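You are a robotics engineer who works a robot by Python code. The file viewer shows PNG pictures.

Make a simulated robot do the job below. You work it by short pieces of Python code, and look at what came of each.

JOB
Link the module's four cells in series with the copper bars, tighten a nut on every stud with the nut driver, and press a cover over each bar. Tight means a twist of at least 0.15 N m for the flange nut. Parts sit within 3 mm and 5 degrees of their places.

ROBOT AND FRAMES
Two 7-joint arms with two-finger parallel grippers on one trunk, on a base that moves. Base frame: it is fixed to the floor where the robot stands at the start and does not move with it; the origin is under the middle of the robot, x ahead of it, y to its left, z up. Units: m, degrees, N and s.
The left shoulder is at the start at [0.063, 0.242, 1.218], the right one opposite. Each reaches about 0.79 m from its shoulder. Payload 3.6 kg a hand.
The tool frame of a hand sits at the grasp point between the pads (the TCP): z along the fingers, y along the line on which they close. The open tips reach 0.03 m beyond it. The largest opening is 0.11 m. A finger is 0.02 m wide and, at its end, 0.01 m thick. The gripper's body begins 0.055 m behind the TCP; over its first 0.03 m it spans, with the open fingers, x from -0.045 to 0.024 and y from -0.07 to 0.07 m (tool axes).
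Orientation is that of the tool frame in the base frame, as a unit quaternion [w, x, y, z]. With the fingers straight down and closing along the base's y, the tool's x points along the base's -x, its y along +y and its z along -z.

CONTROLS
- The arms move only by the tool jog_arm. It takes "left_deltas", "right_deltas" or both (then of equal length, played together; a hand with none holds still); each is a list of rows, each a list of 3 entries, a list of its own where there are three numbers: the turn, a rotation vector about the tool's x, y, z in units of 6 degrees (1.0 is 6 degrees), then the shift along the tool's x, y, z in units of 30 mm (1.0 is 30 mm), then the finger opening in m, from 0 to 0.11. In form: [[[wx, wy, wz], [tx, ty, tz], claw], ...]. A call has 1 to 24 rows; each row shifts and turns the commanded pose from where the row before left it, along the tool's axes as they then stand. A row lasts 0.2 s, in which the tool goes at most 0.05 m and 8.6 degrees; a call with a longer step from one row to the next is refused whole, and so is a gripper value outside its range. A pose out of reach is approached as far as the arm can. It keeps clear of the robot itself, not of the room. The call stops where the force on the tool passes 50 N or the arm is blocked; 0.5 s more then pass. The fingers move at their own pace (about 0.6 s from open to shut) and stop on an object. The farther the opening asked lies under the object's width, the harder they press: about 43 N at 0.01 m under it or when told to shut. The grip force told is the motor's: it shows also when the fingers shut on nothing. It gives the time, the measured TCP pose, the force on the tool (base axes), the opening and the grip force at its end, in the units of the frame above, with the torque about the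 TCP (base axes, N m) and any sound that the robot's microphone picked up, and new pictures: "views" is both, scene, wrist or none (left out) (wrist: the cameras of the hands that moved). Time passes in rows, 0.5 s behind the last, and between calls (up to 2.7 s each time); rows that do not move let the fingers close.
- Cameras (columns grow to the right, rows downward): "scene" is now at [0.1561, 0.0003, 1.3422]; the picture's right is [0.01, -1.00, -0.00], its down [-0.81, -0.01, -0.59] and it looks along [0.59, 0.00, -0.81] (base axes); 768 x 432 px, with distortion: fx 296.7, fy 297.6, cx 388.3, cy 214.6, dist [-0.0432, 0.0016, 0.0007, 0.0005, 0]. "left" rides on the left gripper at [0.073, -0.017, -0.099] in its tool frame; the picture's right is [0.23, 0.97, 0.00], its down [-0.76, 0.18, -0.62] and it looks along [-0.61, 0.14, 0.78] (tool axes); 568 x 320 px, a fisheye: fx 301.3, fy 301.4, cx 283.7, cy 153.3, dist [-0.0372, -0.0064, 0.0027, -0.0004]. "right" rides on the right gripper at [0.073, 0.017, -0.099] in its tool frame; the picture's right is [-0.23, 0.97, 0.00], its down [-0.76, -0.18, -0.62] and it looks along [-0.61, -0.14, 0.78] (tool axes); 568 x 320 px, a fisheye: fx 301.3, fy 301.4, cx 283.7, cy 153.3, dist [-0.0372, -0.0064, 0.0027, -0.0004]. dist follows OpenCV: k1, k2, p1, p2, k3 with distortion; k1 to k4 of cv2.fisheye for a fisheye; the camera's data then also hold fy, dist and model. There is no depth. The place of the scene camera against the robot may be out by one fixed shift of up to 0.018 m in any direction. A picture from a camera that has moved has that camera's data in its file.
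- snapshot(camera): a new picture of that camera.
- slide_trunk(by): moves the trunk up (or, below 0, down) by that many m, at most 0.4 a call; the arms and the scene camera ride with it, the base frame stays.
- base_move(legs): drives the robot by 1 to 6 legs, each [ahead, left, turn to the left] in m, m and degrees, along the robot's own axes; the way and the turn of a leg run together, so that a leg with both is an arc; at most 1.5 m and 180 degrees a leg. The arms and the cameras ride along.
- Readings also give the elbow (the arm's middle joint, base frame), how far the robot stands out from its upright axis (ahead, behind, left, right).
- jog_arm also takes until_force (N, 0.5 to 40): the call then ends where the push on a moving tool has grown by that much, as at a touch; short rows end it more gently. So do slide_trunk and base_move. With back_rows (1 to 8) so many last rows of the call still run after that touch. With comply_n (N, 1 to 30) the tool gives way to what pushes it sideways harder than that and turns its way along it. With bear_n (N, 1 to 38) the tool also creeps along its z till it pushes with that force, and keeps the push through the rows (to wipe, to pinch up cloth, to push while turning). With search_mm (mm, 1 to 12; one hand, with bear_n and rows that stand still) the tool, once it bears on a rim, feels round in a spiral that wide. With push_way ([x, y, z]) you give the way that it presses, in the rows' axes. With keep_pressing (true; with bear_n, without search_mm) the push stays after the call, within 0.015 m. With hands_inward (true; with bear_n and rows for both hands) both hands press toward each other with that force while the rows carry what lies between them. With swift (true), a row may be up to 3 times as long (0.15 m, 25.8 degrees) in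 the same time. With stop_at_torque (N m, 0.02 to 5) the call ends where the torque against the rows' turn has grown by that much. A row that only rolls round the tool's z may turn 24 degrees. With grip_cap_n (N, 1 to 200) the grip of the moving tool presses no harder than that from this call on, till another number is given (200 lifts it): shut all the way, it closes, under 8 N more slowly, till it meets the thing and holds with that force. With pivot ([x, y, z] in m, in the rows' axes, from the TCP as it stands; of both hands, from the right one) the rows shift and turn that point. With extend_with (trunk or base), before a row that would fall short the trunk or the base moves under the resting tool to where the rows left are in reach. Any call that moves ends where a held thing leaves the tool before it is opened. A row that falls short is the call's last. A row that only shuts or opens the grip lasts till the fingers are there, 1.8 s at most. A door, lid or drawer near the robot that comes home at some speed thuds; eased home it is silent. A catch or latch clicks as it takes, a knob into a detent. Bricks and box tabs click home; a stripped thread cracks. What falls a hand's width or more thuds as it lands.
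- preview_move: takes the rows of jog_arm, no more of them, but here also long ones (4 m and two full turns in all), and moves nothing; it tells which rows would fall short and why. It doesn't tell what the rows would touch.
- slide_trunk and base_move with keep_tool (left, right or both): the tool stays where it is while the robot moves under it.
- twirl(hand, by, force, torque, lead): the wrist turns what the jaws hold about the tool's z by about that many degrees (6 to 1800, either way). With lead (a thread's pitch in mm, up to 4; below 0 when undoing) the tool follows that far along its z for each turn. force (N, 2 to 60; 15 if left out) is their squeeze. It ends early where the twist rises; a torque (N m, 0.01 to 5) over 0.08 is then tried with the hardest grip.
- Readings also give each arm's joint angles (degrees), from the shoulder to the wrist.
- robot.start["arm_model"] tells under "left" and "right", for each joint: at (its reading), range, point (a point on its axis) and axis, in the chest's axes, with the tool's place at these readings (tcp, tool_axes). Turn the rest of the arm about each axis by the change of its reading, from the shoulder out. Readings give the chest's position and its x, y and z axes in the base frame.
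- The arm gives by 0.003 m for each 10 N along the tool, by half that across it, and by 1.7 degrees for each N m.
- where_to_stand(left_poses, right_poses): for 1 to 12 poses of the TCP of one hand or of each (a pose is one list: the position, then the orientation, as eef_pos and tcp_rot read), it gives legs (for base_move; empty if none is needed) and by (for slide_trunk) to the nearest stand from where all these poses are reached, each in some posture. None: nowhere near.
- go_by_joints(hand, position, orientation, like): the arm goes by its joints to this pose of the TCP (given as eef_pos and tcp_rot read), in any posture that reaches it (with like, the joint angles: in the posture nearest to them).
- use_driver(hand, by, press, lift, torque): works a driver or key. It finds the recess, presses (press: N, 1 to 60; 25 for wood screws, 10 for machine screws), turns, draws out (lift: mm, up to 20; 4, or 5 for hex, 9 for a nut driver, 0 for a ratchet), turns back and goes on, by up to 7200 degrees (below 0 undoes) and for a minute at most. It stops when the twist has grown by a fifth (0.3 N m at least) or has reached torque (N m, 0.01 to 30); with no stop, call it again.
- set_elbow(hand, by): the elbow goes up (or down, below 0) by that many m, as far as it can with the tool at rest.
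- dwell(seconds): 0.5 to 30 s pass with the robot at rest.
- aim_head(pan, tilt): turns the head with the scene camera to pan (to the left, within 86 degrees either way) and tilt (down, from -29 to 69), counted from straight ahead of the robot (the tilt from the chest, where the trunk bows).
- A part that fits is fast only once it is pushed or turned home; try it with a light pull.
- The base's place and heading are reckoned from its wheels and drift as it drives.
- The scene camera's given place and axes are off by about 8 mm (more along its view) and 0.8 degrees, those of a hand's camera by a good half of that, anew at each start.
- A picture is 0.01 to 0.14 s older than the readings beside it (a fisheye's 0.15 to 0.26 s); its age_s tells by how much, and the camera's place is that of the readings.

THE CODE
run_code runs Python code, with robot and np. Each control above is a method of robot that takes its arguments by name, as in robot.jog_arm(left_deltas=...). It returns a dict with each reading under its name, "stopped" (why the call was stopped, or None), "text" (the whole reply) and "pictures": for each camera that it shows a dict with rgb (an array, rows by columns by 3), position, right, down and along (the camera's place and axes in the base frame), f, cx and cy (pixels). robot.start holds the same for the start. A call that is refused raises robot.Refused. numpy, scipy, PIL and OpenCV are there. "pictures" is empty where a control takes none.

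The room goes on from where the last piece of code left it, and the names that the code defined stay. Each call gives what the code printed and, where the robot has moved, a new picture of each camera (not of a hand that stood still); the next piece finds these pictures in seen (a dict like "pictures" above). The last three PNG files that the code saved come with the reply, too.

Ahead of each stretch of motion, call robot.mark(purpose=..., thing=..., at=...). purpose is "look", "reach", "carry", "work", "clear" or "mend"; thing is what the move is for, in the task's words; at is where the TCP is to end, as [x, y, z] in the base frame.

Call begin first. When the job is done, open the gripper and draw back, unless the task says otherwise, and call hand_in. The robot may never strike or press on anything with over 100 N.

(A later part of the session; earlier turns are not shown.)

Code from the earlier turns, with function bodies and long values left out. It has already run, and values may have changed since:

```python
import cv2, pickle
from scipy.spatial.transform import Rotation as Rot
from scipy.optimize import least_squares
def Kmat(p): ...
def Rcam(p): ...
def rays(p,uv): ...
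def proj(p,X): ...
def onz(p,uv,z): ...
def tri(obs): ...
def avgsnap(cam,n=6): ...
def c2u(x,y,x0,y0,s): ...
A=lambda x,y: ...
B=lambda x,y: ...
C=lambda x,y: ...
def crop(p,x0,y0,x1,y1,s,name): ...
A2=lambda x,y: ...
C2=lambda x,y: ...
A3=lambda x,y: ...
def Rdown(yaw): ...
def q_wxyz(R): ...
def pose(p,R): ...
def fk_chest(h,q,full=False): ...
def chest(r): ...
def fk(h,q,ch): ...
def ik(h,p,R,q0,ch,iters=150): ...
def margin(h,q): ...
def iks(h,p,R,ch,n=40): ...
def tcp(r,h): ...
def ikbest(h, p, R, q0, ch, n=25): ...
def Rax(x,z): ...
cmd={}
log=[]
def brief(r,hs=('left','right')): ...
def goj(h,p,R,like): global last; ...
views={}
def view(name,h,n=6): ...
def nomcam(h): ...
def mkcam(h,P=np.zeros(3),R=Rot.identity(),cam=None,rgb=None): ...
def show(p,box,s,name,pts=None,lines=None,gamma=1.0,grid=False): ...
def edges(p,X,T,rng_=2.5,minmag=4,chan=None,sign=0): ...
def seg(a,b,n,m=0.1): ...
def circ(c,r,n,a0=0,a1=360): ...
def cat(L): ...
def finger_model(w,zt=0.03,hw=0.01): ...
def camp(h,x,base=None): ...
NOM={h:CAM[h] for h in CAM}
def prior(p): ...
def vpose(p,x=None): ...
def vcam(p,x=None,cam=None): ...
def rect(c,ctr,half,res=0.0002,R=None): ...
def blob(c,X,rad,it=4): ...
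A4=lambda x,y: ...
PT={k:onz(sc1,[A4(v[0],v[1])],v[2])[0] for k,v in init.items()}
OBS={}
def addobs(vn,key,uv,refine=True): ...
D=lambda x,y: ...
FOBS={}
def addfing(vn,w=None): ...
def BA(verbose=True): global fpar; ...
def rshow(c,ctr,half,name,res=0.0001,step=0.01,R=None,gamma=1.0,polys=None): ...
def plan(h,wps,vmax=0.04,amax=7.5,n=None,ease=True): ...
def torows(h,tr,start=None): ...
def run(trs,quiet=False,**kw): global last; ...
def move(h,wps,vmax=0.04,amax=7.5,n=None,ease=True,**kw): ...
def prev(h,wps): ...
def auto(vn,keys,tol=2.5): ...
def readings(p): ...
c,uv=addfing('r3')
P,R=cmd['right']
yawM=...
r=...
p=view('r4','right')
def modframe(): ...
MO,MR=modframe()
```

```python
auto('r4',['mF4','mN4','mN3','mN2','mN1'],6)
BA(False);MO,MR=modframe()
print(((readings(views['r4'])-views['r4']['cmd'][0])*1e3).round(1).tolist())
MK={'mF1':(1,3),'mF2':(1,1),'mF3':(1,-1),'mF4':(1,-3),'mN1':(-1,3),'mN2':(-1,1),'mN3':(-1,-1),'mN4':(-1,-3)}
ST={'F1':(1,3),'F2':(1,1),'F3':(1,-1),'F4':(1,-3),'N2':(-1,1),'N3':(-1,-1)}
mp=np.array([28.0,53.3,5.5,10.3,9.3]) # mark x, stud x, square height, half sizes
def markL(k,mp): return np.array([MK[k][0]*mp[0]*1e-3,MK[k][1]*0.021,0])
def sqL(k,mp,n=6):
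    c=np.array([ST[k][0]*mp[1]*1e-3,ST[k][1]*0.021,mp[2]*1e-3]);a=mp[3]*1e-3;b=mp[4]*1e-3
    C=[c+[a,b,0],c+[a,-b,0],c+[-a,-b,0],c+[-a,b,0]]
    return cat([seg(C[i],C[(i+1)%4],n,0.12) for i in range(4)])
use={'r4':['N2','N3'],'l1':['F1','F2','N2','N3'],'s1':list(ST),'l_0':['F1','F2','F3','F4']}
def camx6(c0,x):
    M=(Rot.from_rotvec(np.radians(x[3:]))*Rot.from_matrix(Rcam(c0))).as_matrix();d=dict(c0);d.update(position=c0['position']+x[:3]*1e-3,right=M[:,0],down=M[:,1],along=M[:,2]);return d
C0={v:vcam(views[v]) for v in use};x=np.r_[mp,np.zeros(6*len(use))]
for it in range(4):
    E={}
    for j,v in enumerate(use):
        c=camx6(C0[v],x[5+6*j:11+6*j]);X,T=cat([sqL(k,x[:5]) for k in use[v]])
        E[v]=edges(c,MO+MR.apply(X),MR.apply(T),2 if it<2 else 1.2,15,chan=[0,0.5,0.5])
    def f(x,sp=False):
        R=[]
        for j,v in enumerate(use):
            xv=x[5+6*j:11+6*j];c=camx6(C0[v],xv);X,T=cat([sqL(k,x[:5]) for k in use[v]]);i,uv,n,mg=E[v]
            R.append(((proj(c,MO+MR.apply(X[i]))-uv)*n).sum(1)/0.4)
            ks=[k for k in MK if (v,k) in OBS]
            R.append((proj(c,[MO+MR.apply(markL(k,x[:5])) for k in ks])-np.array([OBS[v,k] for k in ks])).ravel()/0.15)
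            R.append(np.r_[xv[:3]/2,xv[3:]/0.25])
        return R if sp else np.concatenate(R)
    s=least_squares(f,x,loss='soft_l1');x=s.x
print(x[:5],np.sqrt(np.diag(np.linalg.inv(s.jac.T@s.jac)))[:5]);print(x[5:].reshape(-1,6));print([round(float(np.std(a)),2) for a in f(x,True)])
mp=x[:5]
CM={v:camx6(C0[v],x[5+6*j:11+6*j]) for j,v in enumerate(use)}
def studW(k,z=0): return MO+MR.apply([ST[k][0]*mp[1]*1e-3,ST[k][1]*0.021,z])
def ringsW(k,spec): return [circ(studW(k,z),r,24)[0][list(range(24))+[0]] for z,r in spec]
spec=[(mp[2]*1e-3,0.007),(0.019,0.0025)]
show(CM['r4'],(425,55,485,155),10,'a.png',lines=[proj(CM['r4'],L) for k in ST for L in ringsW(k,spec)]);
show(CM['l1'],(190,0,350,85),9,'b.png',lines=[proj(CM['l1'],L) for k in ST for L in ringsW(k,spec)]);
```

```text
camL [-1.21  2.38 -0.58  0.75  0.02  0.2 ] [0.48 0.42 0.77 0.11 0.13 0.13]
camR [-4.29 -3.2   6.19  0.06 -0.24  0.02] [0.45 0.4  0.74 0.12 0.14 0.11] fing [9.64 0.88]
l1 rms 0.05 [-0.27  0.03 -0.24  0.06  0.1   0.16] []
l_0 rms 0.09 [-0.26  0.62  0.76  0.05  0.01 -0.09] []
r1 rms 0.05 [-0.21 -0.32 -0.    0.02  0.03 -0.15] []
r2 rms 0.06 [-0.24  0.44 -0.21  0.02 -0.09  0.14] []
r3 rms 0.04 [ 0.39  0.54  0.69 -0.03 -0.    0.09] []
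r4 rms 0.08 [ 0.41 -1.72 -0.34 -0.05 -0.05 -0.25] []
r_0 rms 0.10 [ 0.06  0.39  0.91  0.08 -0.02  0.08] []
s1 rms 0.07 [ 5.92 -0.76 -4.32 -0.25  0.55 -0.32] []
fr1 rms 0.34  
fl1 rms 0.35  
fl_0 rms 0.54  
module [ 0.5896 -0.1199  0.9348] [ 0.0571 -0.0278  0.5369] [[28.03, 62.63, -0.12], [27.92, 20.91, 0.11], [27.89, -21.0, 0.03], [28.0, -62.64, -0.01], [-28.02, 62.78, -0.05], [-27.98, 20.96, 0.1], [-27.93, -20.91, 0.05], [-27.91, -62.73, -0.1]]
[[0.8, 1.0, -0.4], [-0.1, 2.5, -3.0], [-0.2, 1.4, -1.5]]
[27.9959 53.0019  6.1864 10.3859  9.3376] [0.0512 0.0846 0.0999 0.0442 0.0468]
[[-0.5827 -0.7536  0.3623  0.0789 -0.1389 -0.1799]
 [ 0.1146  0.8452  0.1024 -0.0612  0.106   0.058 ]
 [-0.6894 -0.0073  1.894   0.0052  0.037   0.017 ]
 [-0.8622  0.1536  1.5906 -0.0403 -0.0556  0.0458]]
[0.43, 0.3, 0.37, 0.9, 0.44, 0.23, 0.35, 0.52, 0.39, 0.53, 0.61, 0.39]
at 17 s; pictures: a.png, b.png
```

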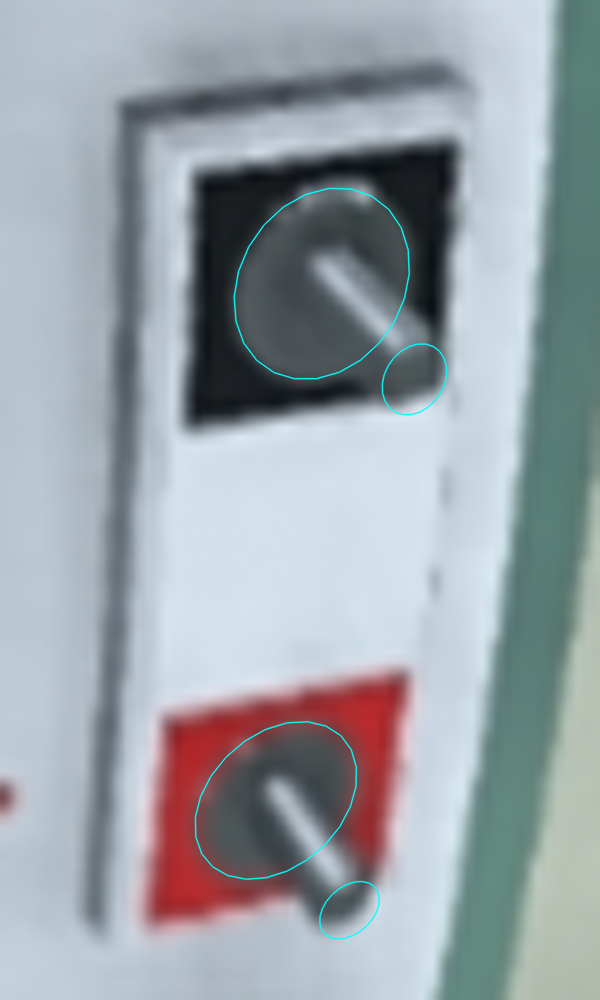

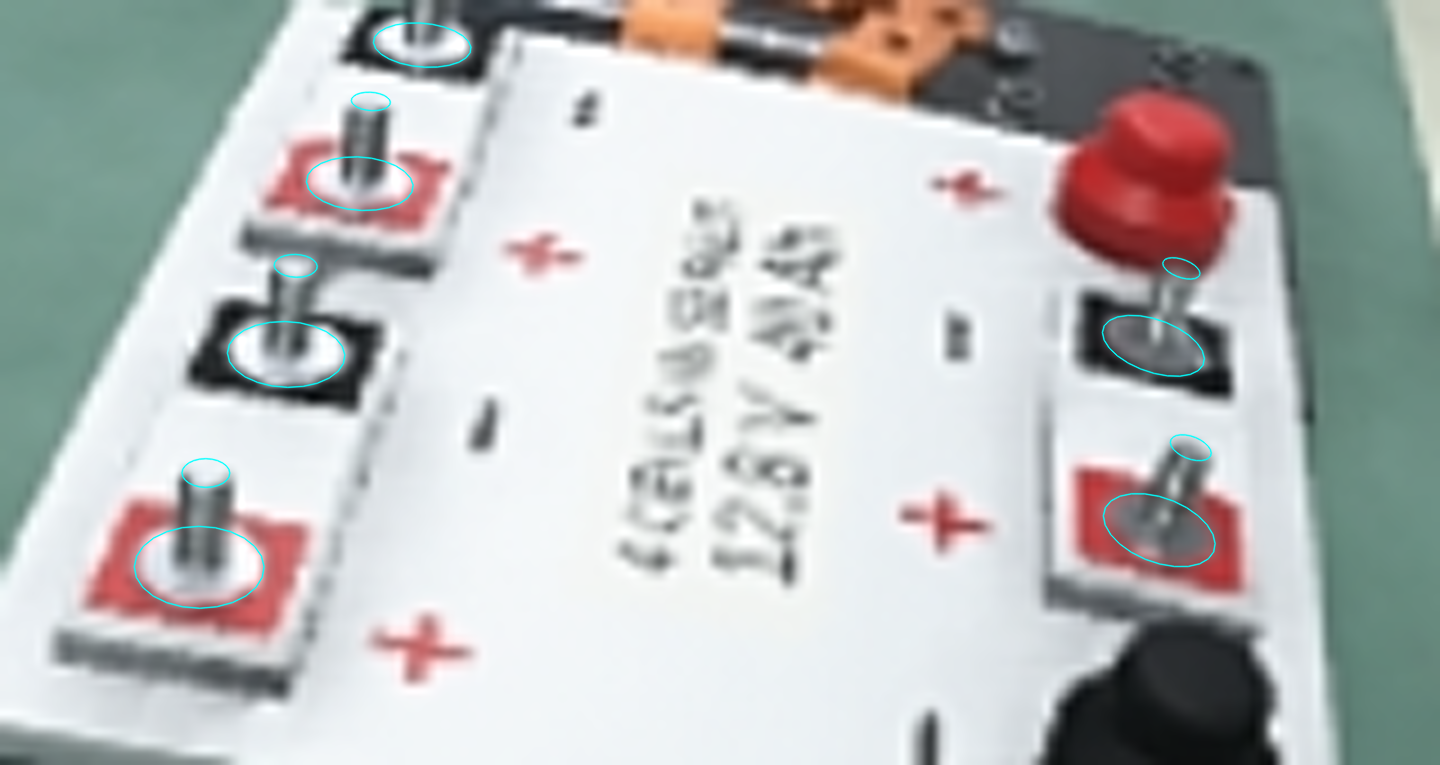

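```python
mp=np.array([28.0,53.0,6.15,10.39,9.34])
def toolcam(p): 
    c=mkcam(p['hand'],rgb=p['rgb'])
    return c
def fitbar(p,x0=(0,0,27.0,0,0,0),zs=0.3,draw=None):
    # bar pose in tool frame; local z=0 is the top of the flats
    c=toolcam(p);x0=np.array(x0,float)
    def model(x):
        rh,hl,hw=x[6:9]*1e-3
        X,T=cat([circ([0.021,0,0],rh,20),circ([-0.021,0,0],rh,20),seg([-hl,-hw,0],[-hl,hw*0.8,0],10),seg([-hl,-hw,0],[-0.02,-hw,0],6),seg([hl,-hw,0],[0.012,-hw,0],10),seg([hl,hw,0],[0.012,hw,0],10)])
        R=Rot.from_rotvec(np.radians(x[3:6]));return R.apply(X)+x[:3]*1e-3,R.apply(T)
    x=np.r_[x0,3.5,31,11]
    for it,rg in enumerate([4,2.5,1.5,1.2]):
        X,T=model(x);i,uv,n,mg=edges(c,X,T,rg,8,chan=[1,0,-1])
        f=lambda x:np.r_[((proj(c,model(x)[0][i])-uv)*n).sum(1)/0.25,(x[2]-x0[2])/zs,x[3:5]/0.5,(x[6:9]-[3.5,31,11])/0.3]
        s=least_squares(f,x,loss='soft_l1');x=s.x
    print('bar',x.round(2),'n',len(i),'rms',np.std(s.fun[:len(i)]*0.25).round(2))
    if draw: show(c,(224,30,344,180),7,draw,uv,[proj(c,model(x)[0][a:b]) for a,b in[(0,20),(20,40),(40,50),(50,56),(56,66),(66,76)]])
    return x
def occl(h,uv,w,bar=False):
    """True where pixel is hidden by fingers/body/bar"""
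    c=mkcam(h);m=np.zeros((320,568),np.uint8)
    def box(x0,x1,y0,y1,z0,z1):
        G=np.array([[x,y,z] for x in np.linspace(x0,x1,3) for y in np.linspace(y0,y1,9) for z in np.linspace(z0,z1,5)])
        cv2.fillConvexPoly(m,cv2.convexHull(proj(c,G).round().astype(np.int32)),1)
    for s in(-1,1):
        box(-.01,.01,s*w/2,s*(w/2+.01),0,.03);box(-.01,.01,s*w/2,s*(w/2+.015),-.055,.008)
    box(-.045,.024,-.07,.07,-.085,-.055)
    if bar is True: box(-.031,.031,-.011,.011,.026,.03)
    elif bar is not False: box(*bar)
    m=cv2.dilate(m,np.ones((7,7),np.uint8))
    u=np.clip(np.round(uv).astype(int),0,[567,319]);return m[u[:,1],u[:,0]]>0
barred=set()
OFF={'left':np.zeros(3),'right':np.array([-0.2,-2.4,0.0])*1e-3}
def locate(p,bar=False,draw=None,sp=2.0,skip=(),verbose=True):
    h=p['hand'];Pc,Rc=p['cmd'];x=np.r_[OFF[h]*1e3,0,0,0];x0=x.copy()
    base=vcam(p)
    def cam(x):
        d=mkcam(h,Pc+x[:3]*1e-3,Rot.from_rotvec(np.radians(x[3:]))*Rc,rgb=p['rgb']);d['_sp']=base['_sp'];return d
    ks=[k for k in ST if k not in barred and k not in skip]
    if ks: X,T=cat([sqL(k,mp,8) for k in ks]);X=MO+MR.apply(X);T=MR.apply(T)
    for it in range(4):
        c=cam(x);ms=[];mu=[]
        for k in MK:
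            if k in skip: continue
            W=MO+MR.apply(markL(k,mp));ring=proj(c,circ(W,0.007,12)[0])
            if ring.min()<1 or ring[:,0].max()>566 or ring[:,1].max()>318 or occl(h,ring,p['w'],bar).any(): continue
            u=blob(c,W,0.0075)
            if u is not None and np.linalg.norm(u-proj(c,W)[0])<(9 if it==0 else 3): ms.append(W);mu.append(u)
        i=[]
        if ks and it>0:
            v=~occl(h,proj(c,X),p['w'],bar);Xv=X[v]
            if v.any(): i,uv,n,mg=edges(c,Xv,T[v],2 if it<2 else 1.2,18,chan=[0,.5,.5])
        def f(x):
            c=cam(x);R=[]
            if ms: R.append((proj(c,ms)-np.array(mu)).ravel()/0.12)
            if len(i): R.append(((proj(c,Xv[i])-uv)*n).sum(1)/0.4)
            return np.concatenate(R+[(x[:3]-x0[:3])/sp,x[3:]/0.2])
        s=least_squares(f,x,loss='soft_l1');x=s.x
    sd=np.sqrt(np.diag(np.linalg.inv(s.jac.T@s.jac)))
    if verbose: print('loc',x.round(2),'sd',sd.round(2),'marks',len(ms),np.abs(s.fun[:2*len(ms)]*0.12).max(initial=0).round(2),'edges',len(i),np.std(s.fun[2*len(ms):-6]*.4).round(2) if len(i) else '')
    c=cam(x);p['loc']=(Pc+x[:3]*1e-3,Rot.from_rotvec(np.radians(x[3:]))*Rc);p['loccam']=c;OFF[h]=x[:3]*1e-3
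    if draw: show(c,(84,0,504,230),3.5,draw,np.vstack(([np.array(mu)] if ms else [])+([uv] if len(i) else [])),[proj(c,L) for k in ST for L in ringsW(k,[(0.0185,0.0028)])])
    return p['loc']
xb=fitbar(views['g1'],draw='a.png');fitbar(views['g1'],zs=3);fitbar(views['r4']);
print(locate(views['r4'],True,'b.png'))
```

```text
bar [ 0.71  0.19 27.11  0.15  0.67  0.52  3.36 31.19 10.83] n 75 rms 0.31
bar [ 0.44  0.14 27.65  0.12  0.26  0.46  3.37 31.17 10.89] n 75 rms 0.31
bar [ 0.44  0.14 27.09  0.02  0.96  0.66  3.51 31.13 10.58] n 72 rms 0.23
loc [ 0.42 -2.25 -0.06 -0.05 -0.06 -0.41] sd [0.15 0.12 0.26 0.1  0.12 0.04] marks 4 0.09 edges 83 0.24
(array([ 0.6434, -0.1642,  1.0049]), Rotation.from_matrix(array([[ 0.0012, -1.    ,  0.0011],
                            [-1.    , -0.0012, -0.0008],
                            [ 0.0008, -0.0011, -1.    ]])))
at 17 s; pictures: a.png, b.png
```

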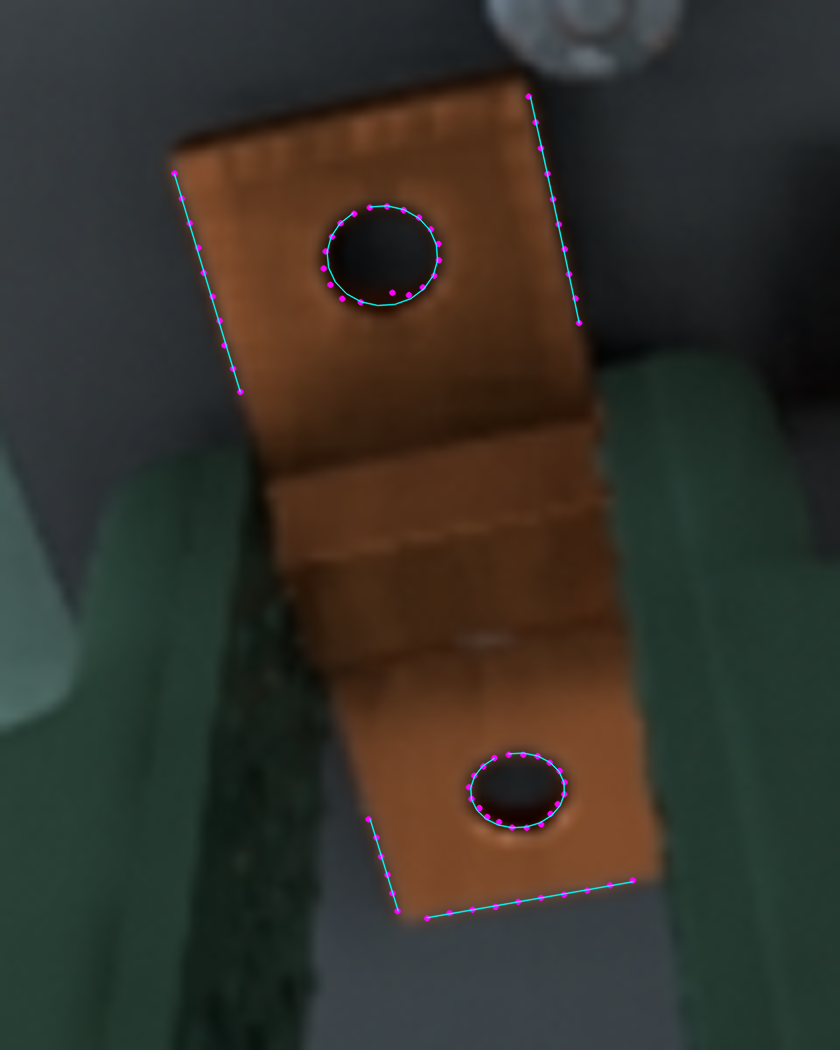

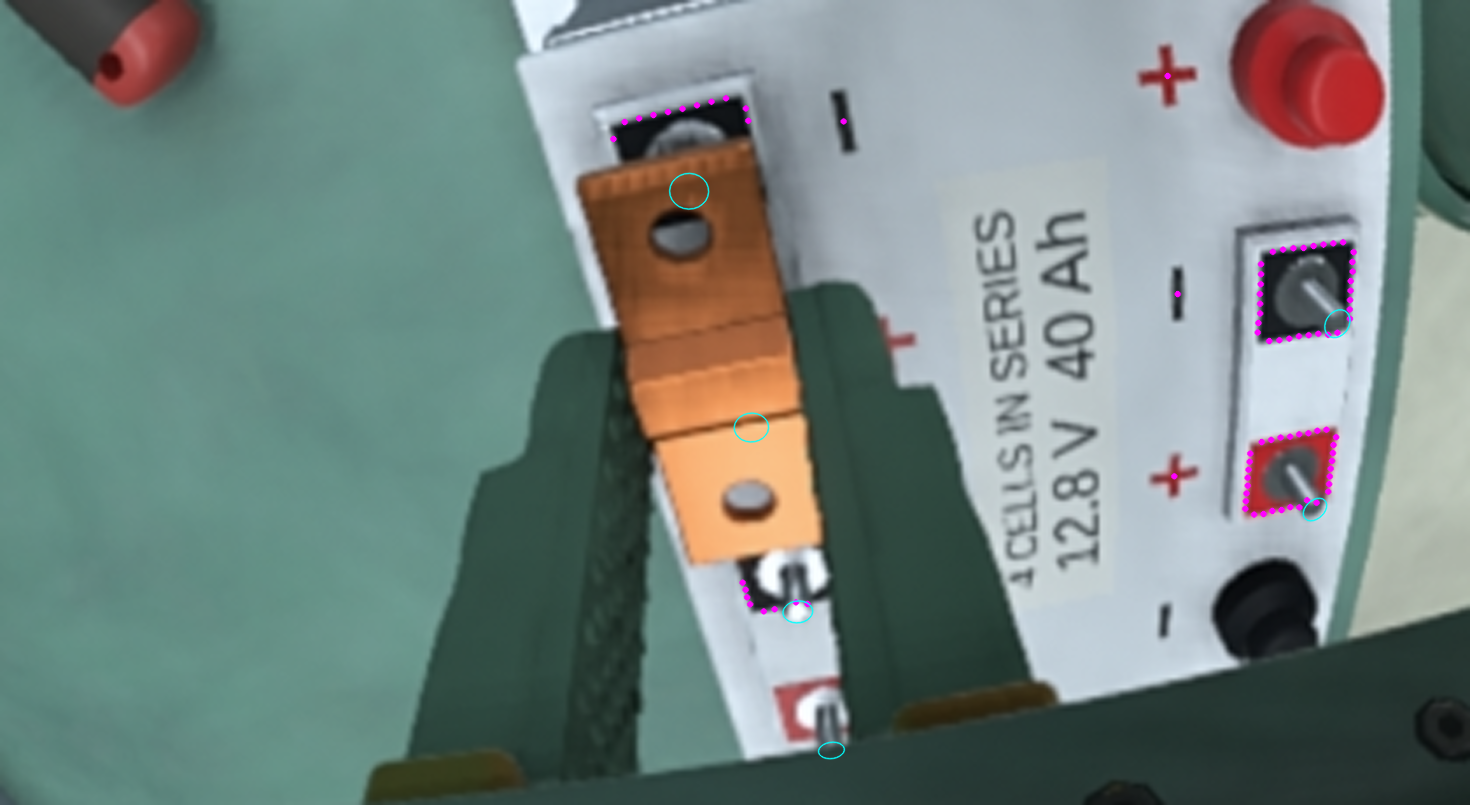

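```python
def bar_goal(p,xb,ka,kb,ztop):
    """commanded pose that puts bar (top of flats) at height ztop over the module marks, over studs ka,kb"""
    Pl,Rl=p['loc'];Pc,Rc=p['cmd']
    ctr=(studW(ka,ztop)+studW(kb,ztop))/2
    ax=Rl.apply(Rot.from_euler('z',xb[5],degrees=True).apply([1,0,0]));d=studW(kb)-studW(ka)
    if ax@d<0:d=-d
    dy=np.arctan2(np.cross(ax,d)[2],ax@d);Z=Rot.from_euler('z',dy)
    Pt=ctr-(Z*Rl).apply(np.array(xb[:3])*1e-3)
    print('shift',((Pt-Pl)*1e3).round(2),'dyaw',round(np.degrees(dy),2))
    return Pc+(Pt-Pl),Z*Rc
xb=np.array([0.35,0.15,27.6,0,0,0.5])
Pg,Rg=bar_goal(views['r4'],xb,'F3','F4',0.0230)
move('right',[(Pg,Rg)],n=3)
p=view('r5','right');locate(p,True,'b.png');bar_goal(p,xb,'F3','F4',0.0230)
show(p,(234,30,334,180),7,'a.png');
pl=view('l2','left');show(pl,(190,0,300,85),9,'c.png');
```

```text
shift [ -0.29   3.17 -19.53] dyaw 0.97
t 18.4 stopped None
right [ 0.6429 -0.1583  0.9845] | meas-cmd [ 0.2  0.5 -1. ] mm [-0.  -0.  -0.2] deg F [-0.5, 0.6, -0.8] M [-0.02, -0.02, -0.04] w 0.0211 gf 42.9 q [73.4, 19.4, -69.7, 100.9, 119.0, -133.0, 32.6]
   right joints allow a turn about the tool's z of : [190.0, -220.0]
loc [ 0.86 -0.3   0.43  0.03  0.06 -0.16] sd [0.09 0.09 0.17 0.09 0.08 0.04] marks 4 0.12 edges 93 0.3
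shift [-0.38 -1.99 -0.49] dyaw -0.26
at 18 s; pictures: scene, right, b.png, a.png, c.png
```

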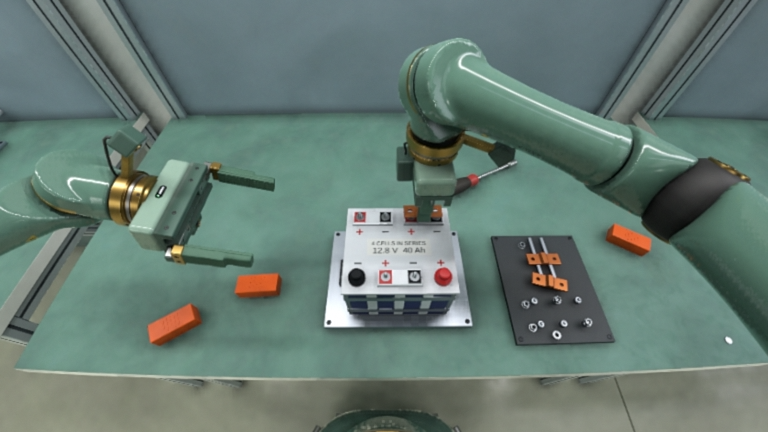

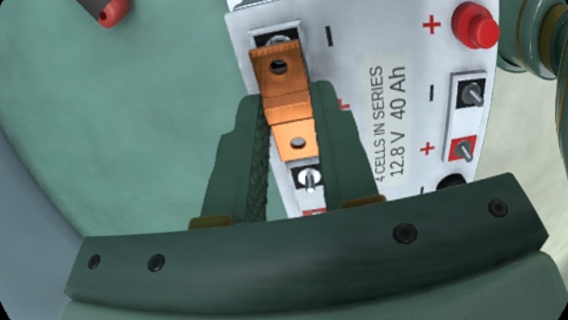

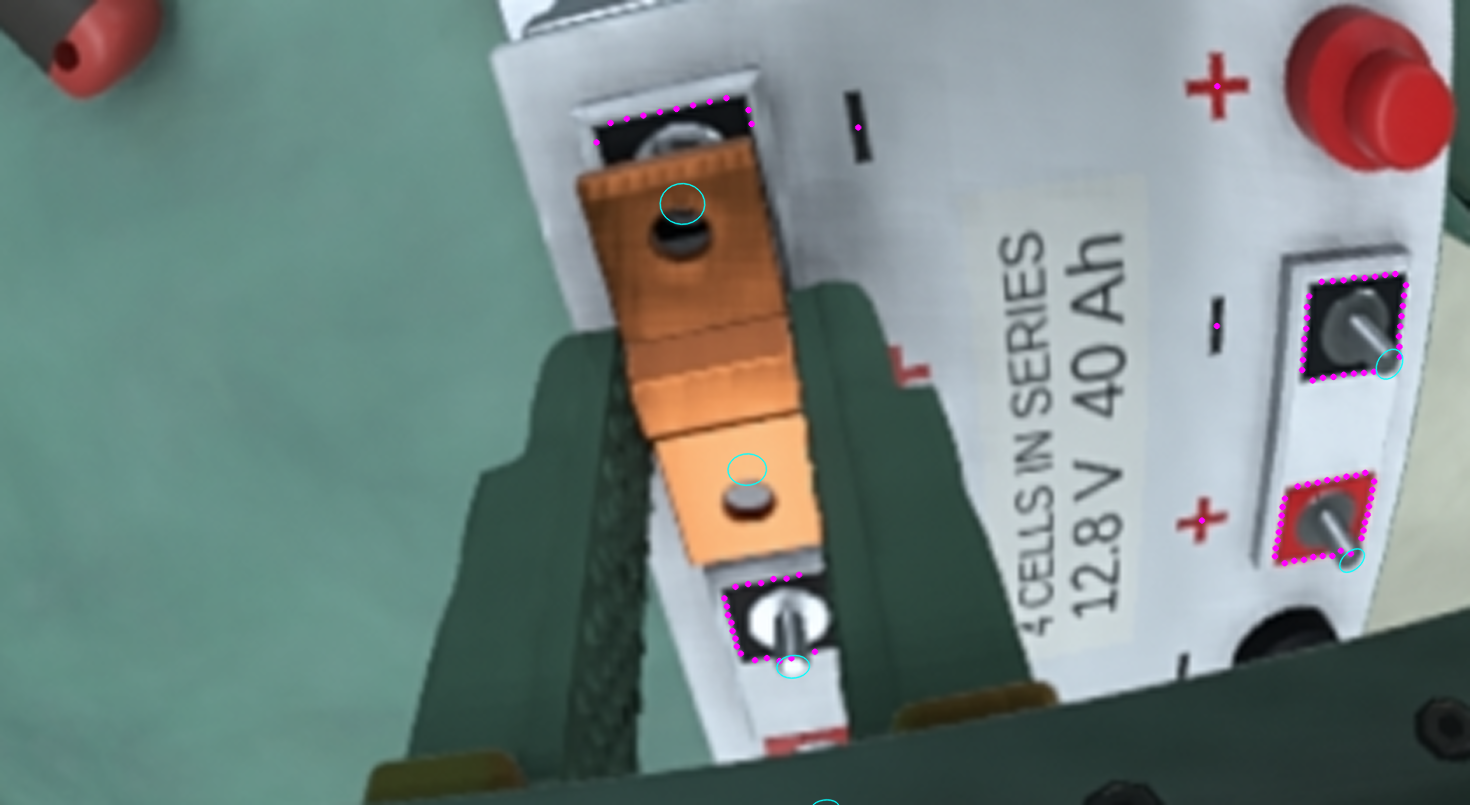

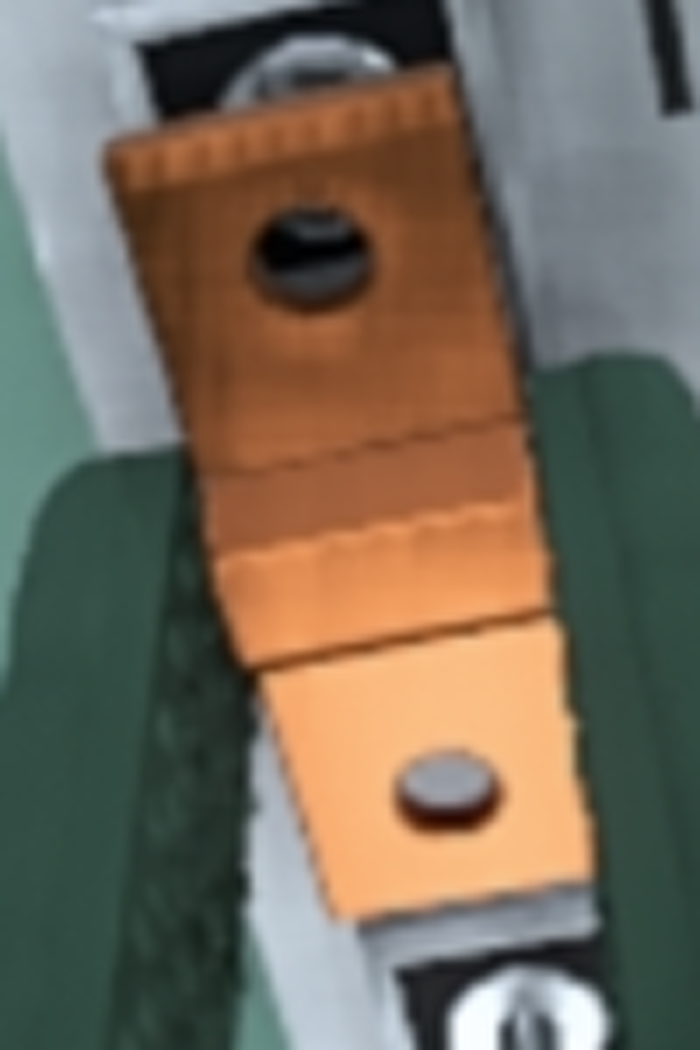

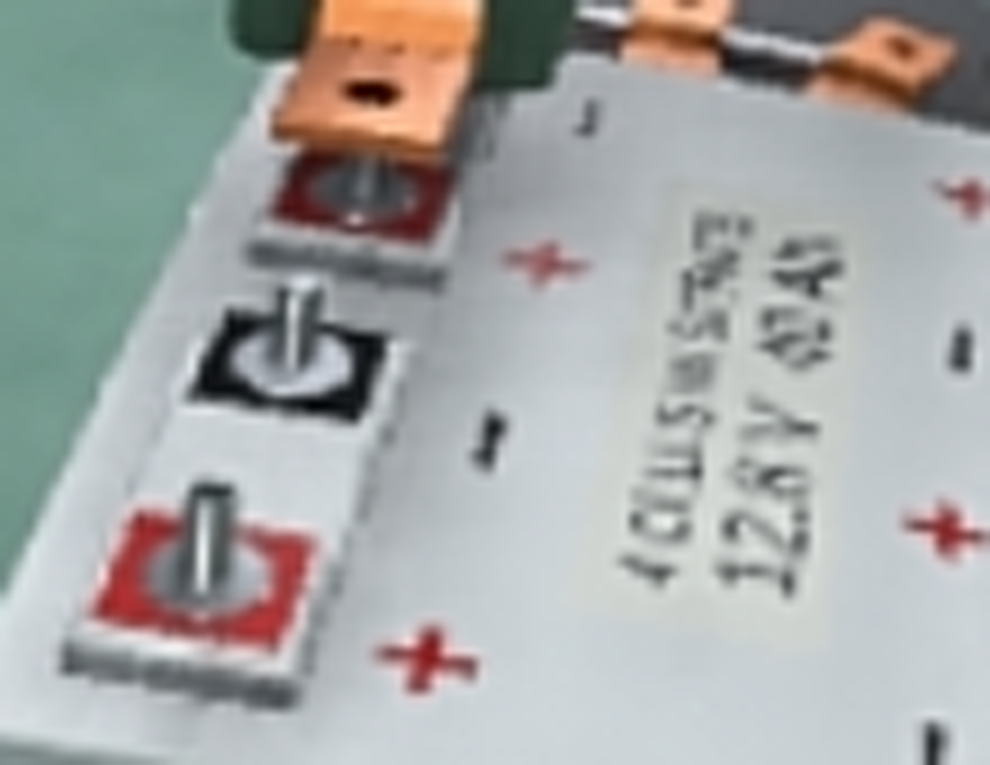

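```python
p=view('r5b','right');print(p['age_s'],views['r5']['age_s']);locate(p,True);bar_goal(p,xb,'F3','F4',0.0230)
for i in range(3):
    q=robot.snapshot(camera='right');pp=q['pictures']['right'];print(q.get('t'),pp['age_s'],pp['position'])
print(((readings(p)-p['cmd'][0])*1e3).round(1).tolist())
print([ (r['t']) for r in log])
```

```text
0.24 0.24
loc [ 0.86 -0.3   0.43  0.04  0.06 -0.16] sd [0.09 0.09 0.17 0.09 0.08 0.04] marks 4 0.12 edges 93 0.3
shift [-0.38 -1.99 -0.49] dyaw -0.26
None 0.24 [ 0.6275 -0.2297  1.083 ]
None 0.24 [ 0.6275 -0.2297  1.083 ]
None 0.24 [ 0.6275 -0.2297  1.083 ]
[[0.2, 0.5, -1.0], [0.2, 2.5, -1.5], [-0.5, 1.3, -0.7]]
[9.8, 10.8, 13.0, 13.6, 17.1, 18.4]
at 18 s; pictures: none, as the robot has not moved
```

```python
def move(h,wps,vmax=0.04,amax=7.5,n=None,ease=True,still=0,**kw):
    t=plan(h,wps,vmax,amax,n,ease);return run({h:t+[t[-1]]*still},**kw)
Pg,Rg=bar_goal(views['r5b'],xb,'F3','F4',0.0222)
move('right',[(Pg+[0,-0.00007,0.0004],Rg)],n=1,still=2)
p=view('r6','right');locate(p,True,'b.png');bar_goal(p,xb,'F3','F4',0.0222)
show(p,(234,30,334,180),7,'a.png');
```

```text
shift [-0.38 -1.99 -1.29] dyaw -0.26
t 19.1 stopped None
right [ 0.6425 -0.1608  0.9831] | meas-cmd [ 0.2  0.1 -1.5] mm [-0.  -0.   0.1] deg F [0.9, -0.3, -1.0] M [0.0, 0.03, -0.03] w 0.0211 gf 43.2 q [73.2, 19.9, -69.7, 101.3, 119.0, -132.9, 32.4]
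   left_mean force : [-0.64, -0.16, 0.32]
   right_mean force : [-0.49, 0.07, -0.58]
   right joints allow a turn about the tool's z of : [190.0, -220.0]
loc [ 0.67 -1.43  0.93  0.03 -0.01  0.1 ] sd [0.1  0.09 0.19 0.1  0.09 0.04] marks 4 0.21 edges 84 0.26
shift [ 0.15  1.21 -0.9 ] dyaw -0.26
at 19 s; pictures: scene, right, b.png, a.png
```

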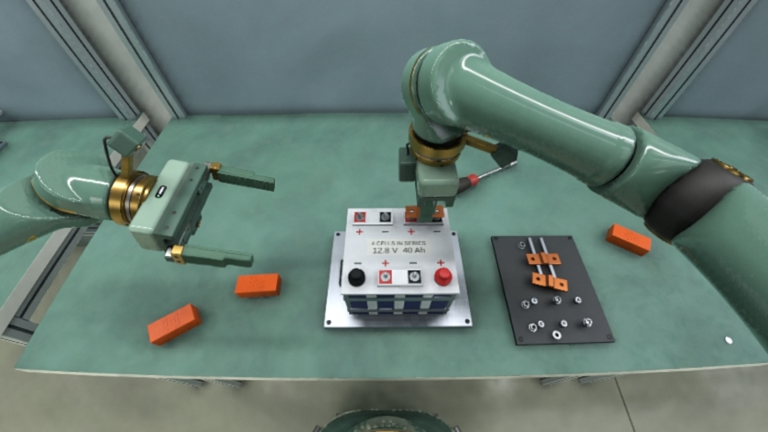

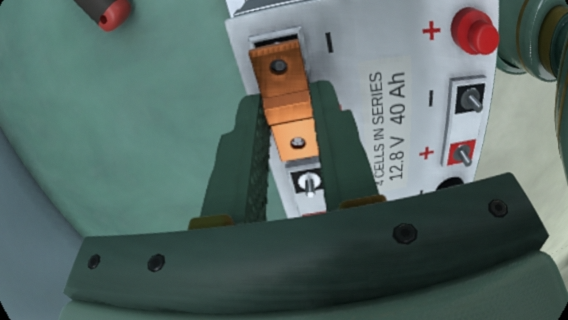

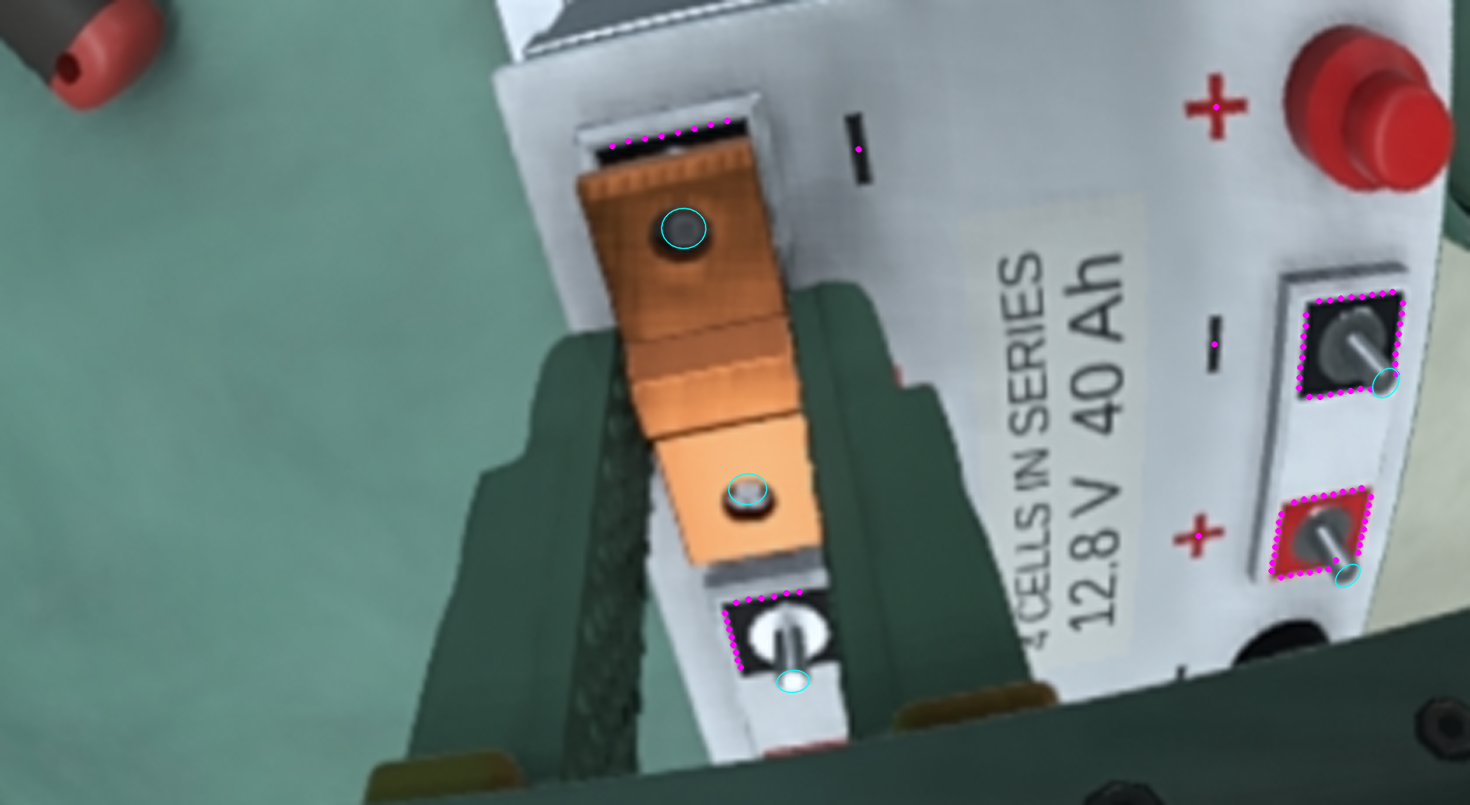

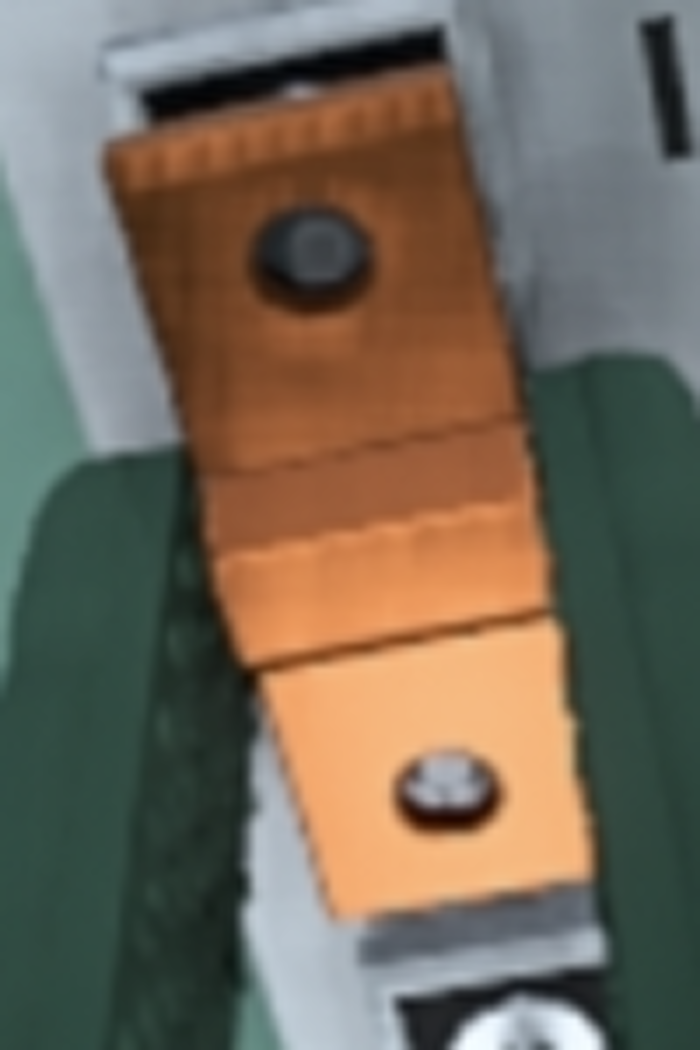

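```python
pl=view('l3','left')
for v in ['l1','l2','l3']:
    OFF['left']=np.zeros(3);locate(views[v],skip=('F3','F4','mF3','mF4'))
    print(((readings(views[v])-views[v]['cmd'][0])*1e3).round(1).tolist())
for r in log: print(r['t'],r['chest position'],r['robot x, y, heading'],r['chest axes'][2])
```

```text
loc [-0.14  0.67 -0.01  0.03  0.26  0.21] sd [0.37 0.26 0.4  0.09 0.1  0.08] marks 6 0.11 edges 121 0.32
[[0.7, 0.0, -0.8], [0.2, -1.0, 0.2], [-0.2, 0.1, 0.2]]
loc [ 0.46  0.76  1.13 -0.04  0.08  0.19] sd [0.36 0.3  0.43 0.1  0.11 0.07] marks 6 0.32 edges 124 0.35
[[0.8, 0.2, -0.9], [0.4, -0.7, 0.0], [-0.7, 1.2, -0.5]]
loc [ 0.21  0.42  1.08 -0.03 -0.02  0.19] sd [0.39 0.31 0.44 0.1  0.1  0.08] marks 6 0.35 edges 124 0.31
[[0.8, 0.2, -1.0], [0.3, -0.7, 0.0], [-0.7, 1.2, -0.6]]
9.8 [0.2407, -0.1016, 1.2215] [0.2018, -0.1042, 0.1] [0.1183, -0.0002, 0.993]
10.8 [0.2407, -0.1016, 1.2215] [0.2018, -0.1043, 0.1] [0.1183, -0.0002, 0.993]
13.0 [0.2405, -0.1015, 1.2215] [0.2018, -0.1043, 0.1] [0.1182, -0.0001, 0.993]
13.6 [0.2407, -0.1016, 1.2215] [0.2018, -0.1042, 0.1] [0.1183, -0.0001, 0.993]
17.1 [0.2407, -0.1015, 1.222] [0.2018, -0.1043, 0.1] [0.1181, -0.0001, 0.993]
18.4 [0.2407, -0.1014, 1.222] [0.2018, -0.1042, 0.1] [0.1181, 0.0, 0.993]
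19.1 [0.2407, -0.1013, 1.222] [0.2018, -0.1043, 0.1] [0.1181, 0.0001, 0.993]
at 19 s; pictures: none, as the robot has not moved
```

```python
print(((readings(views['r6'])-views['r6']['cmd'][0])*1e3).round(1).tolist())
P,R=cmd['right'];R2=Rot.from_euler('z',-0.2,degrees=True)*R
P1=P+[0.0001,0.0009,-0.0012]
t=[(P1,R2,0.010)]+[(P1+[0,0,-z*1e-3],R2,0.010) for z in (1.5,3.5,7,10.5,12.5,14,15)]
r=run({'right':t},until_force=8)
p=view('r7','right');OFF['right']=np.array([0.6,-1.3,1])*1e-3;Pl,Rl=locate(p,True,'b.png',sp=5);print('bar top height',(Pl[2]-0.0276-MO[2])*1e3);bar_goal(p,xb,'F3','F4',0.009)
show(p,(234,30,334,180),7,'a.png');
```

```text
[[0.2, 0.1, -1.5], [0.6, 1.4, -1.9], [-1.0, 0.6, -1.0]]
t 21.5 stopped stopped in row 8 (right hand): the force on the tool changed by as much as was asked; the commanded pose now lies on the row's line, as far along as the tool got
right [ 0.6443 -0.16    0.972 ] | meas-cmd [ 1.9 -0.   3.6] mm [-0.  -0.   0.3] deg F [-0.4, 0.7, 1.9] M [-0.03, -0.02, 0.04] w 0.0211 gf 43.5 q [70.7, 19.3, -68.7, 100.6, 116.5, -133.3, 31.5]
   right joints allow a turn about the tool's z of : [190.0, -220.0]
   stopped in row 8 (right hand) : the force on the tool changed by as much as was asked; the commanded pose now lies on the row's line, as far along as the tool got
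loc [ 1.13 -1.11  5.36  0.03 -0.05  0.25] sd [0.09 0.11 0.21 0.11 0.09 0.05] marks 3 0.06 edges 56 0.17
bar top height 11.331101476195427
shift [-0.43 -0.01 -2.33] dyaw -0.21
at 21 s; pictures: scene, right, b.png, a.png
```

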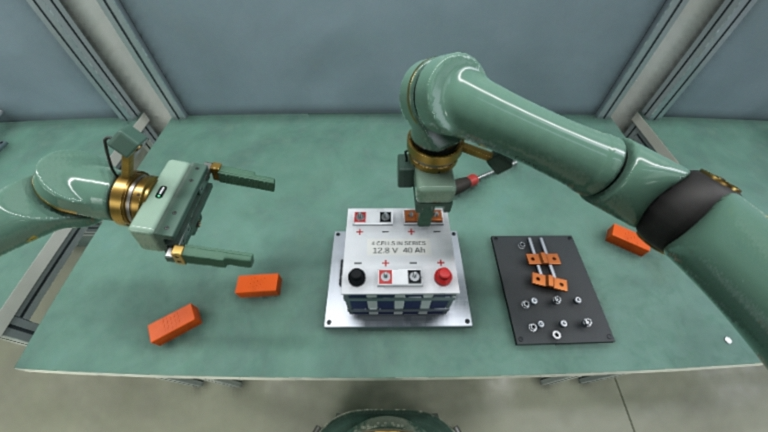

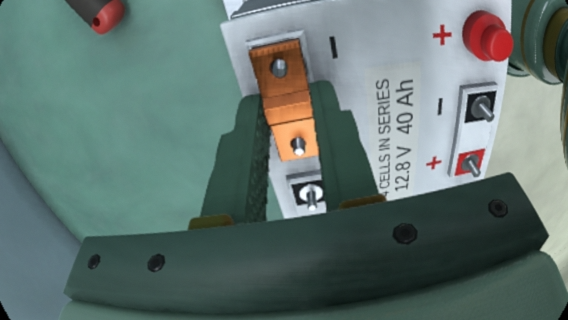

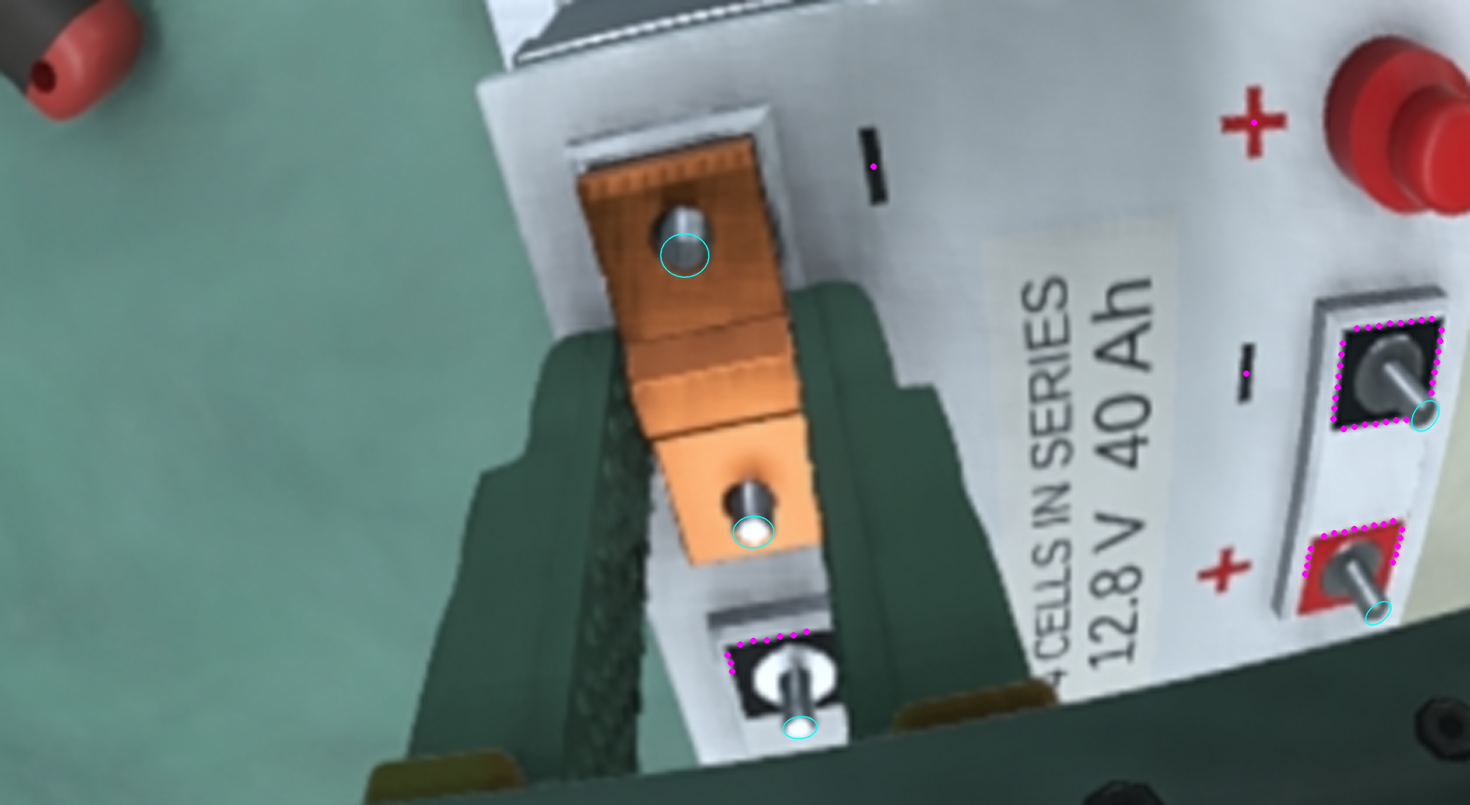

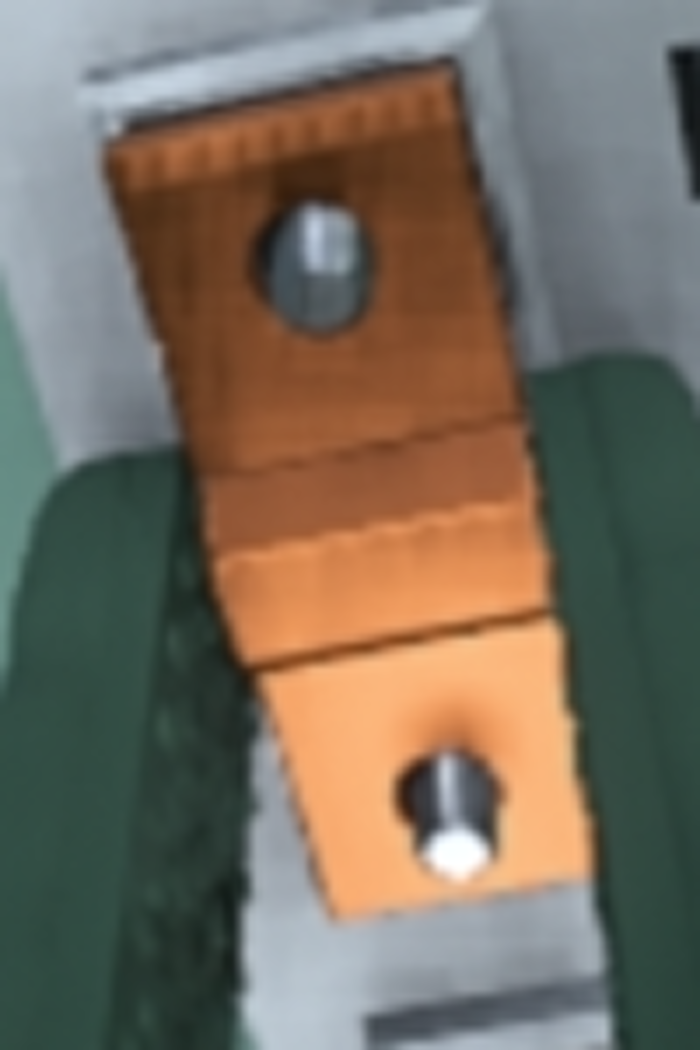

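```python
pl=view('l4','left');locate(pl,skip=('F3','F4','mF3','mF4'));c=pl['loccam']
def barlines(ka,kb,z):
    m=(studW(ka,z)+studW(kb,z))/2
    return [m+MR.apply([[.011,.031,0],[.011,-.031,0],[-.011,-.031,0],[-.011,.031,0],[.011,.031,0]])]
show(c,(200,0,270,50),16,'a.png',lines=[proj(c,L) for L in barlines('F3','F4',0.0113)]);show(c,(200,0,270,50),16,'b.png');
```

```text
loc [ 0.32  0.68  0.93 -0.07  0.06  0.19] sd [0.4  0.3  0.45 0.1  0.11 0.09] marks 6 0.3 edges 122 0.34
at 21 s; pictures: a.png, b.png
```

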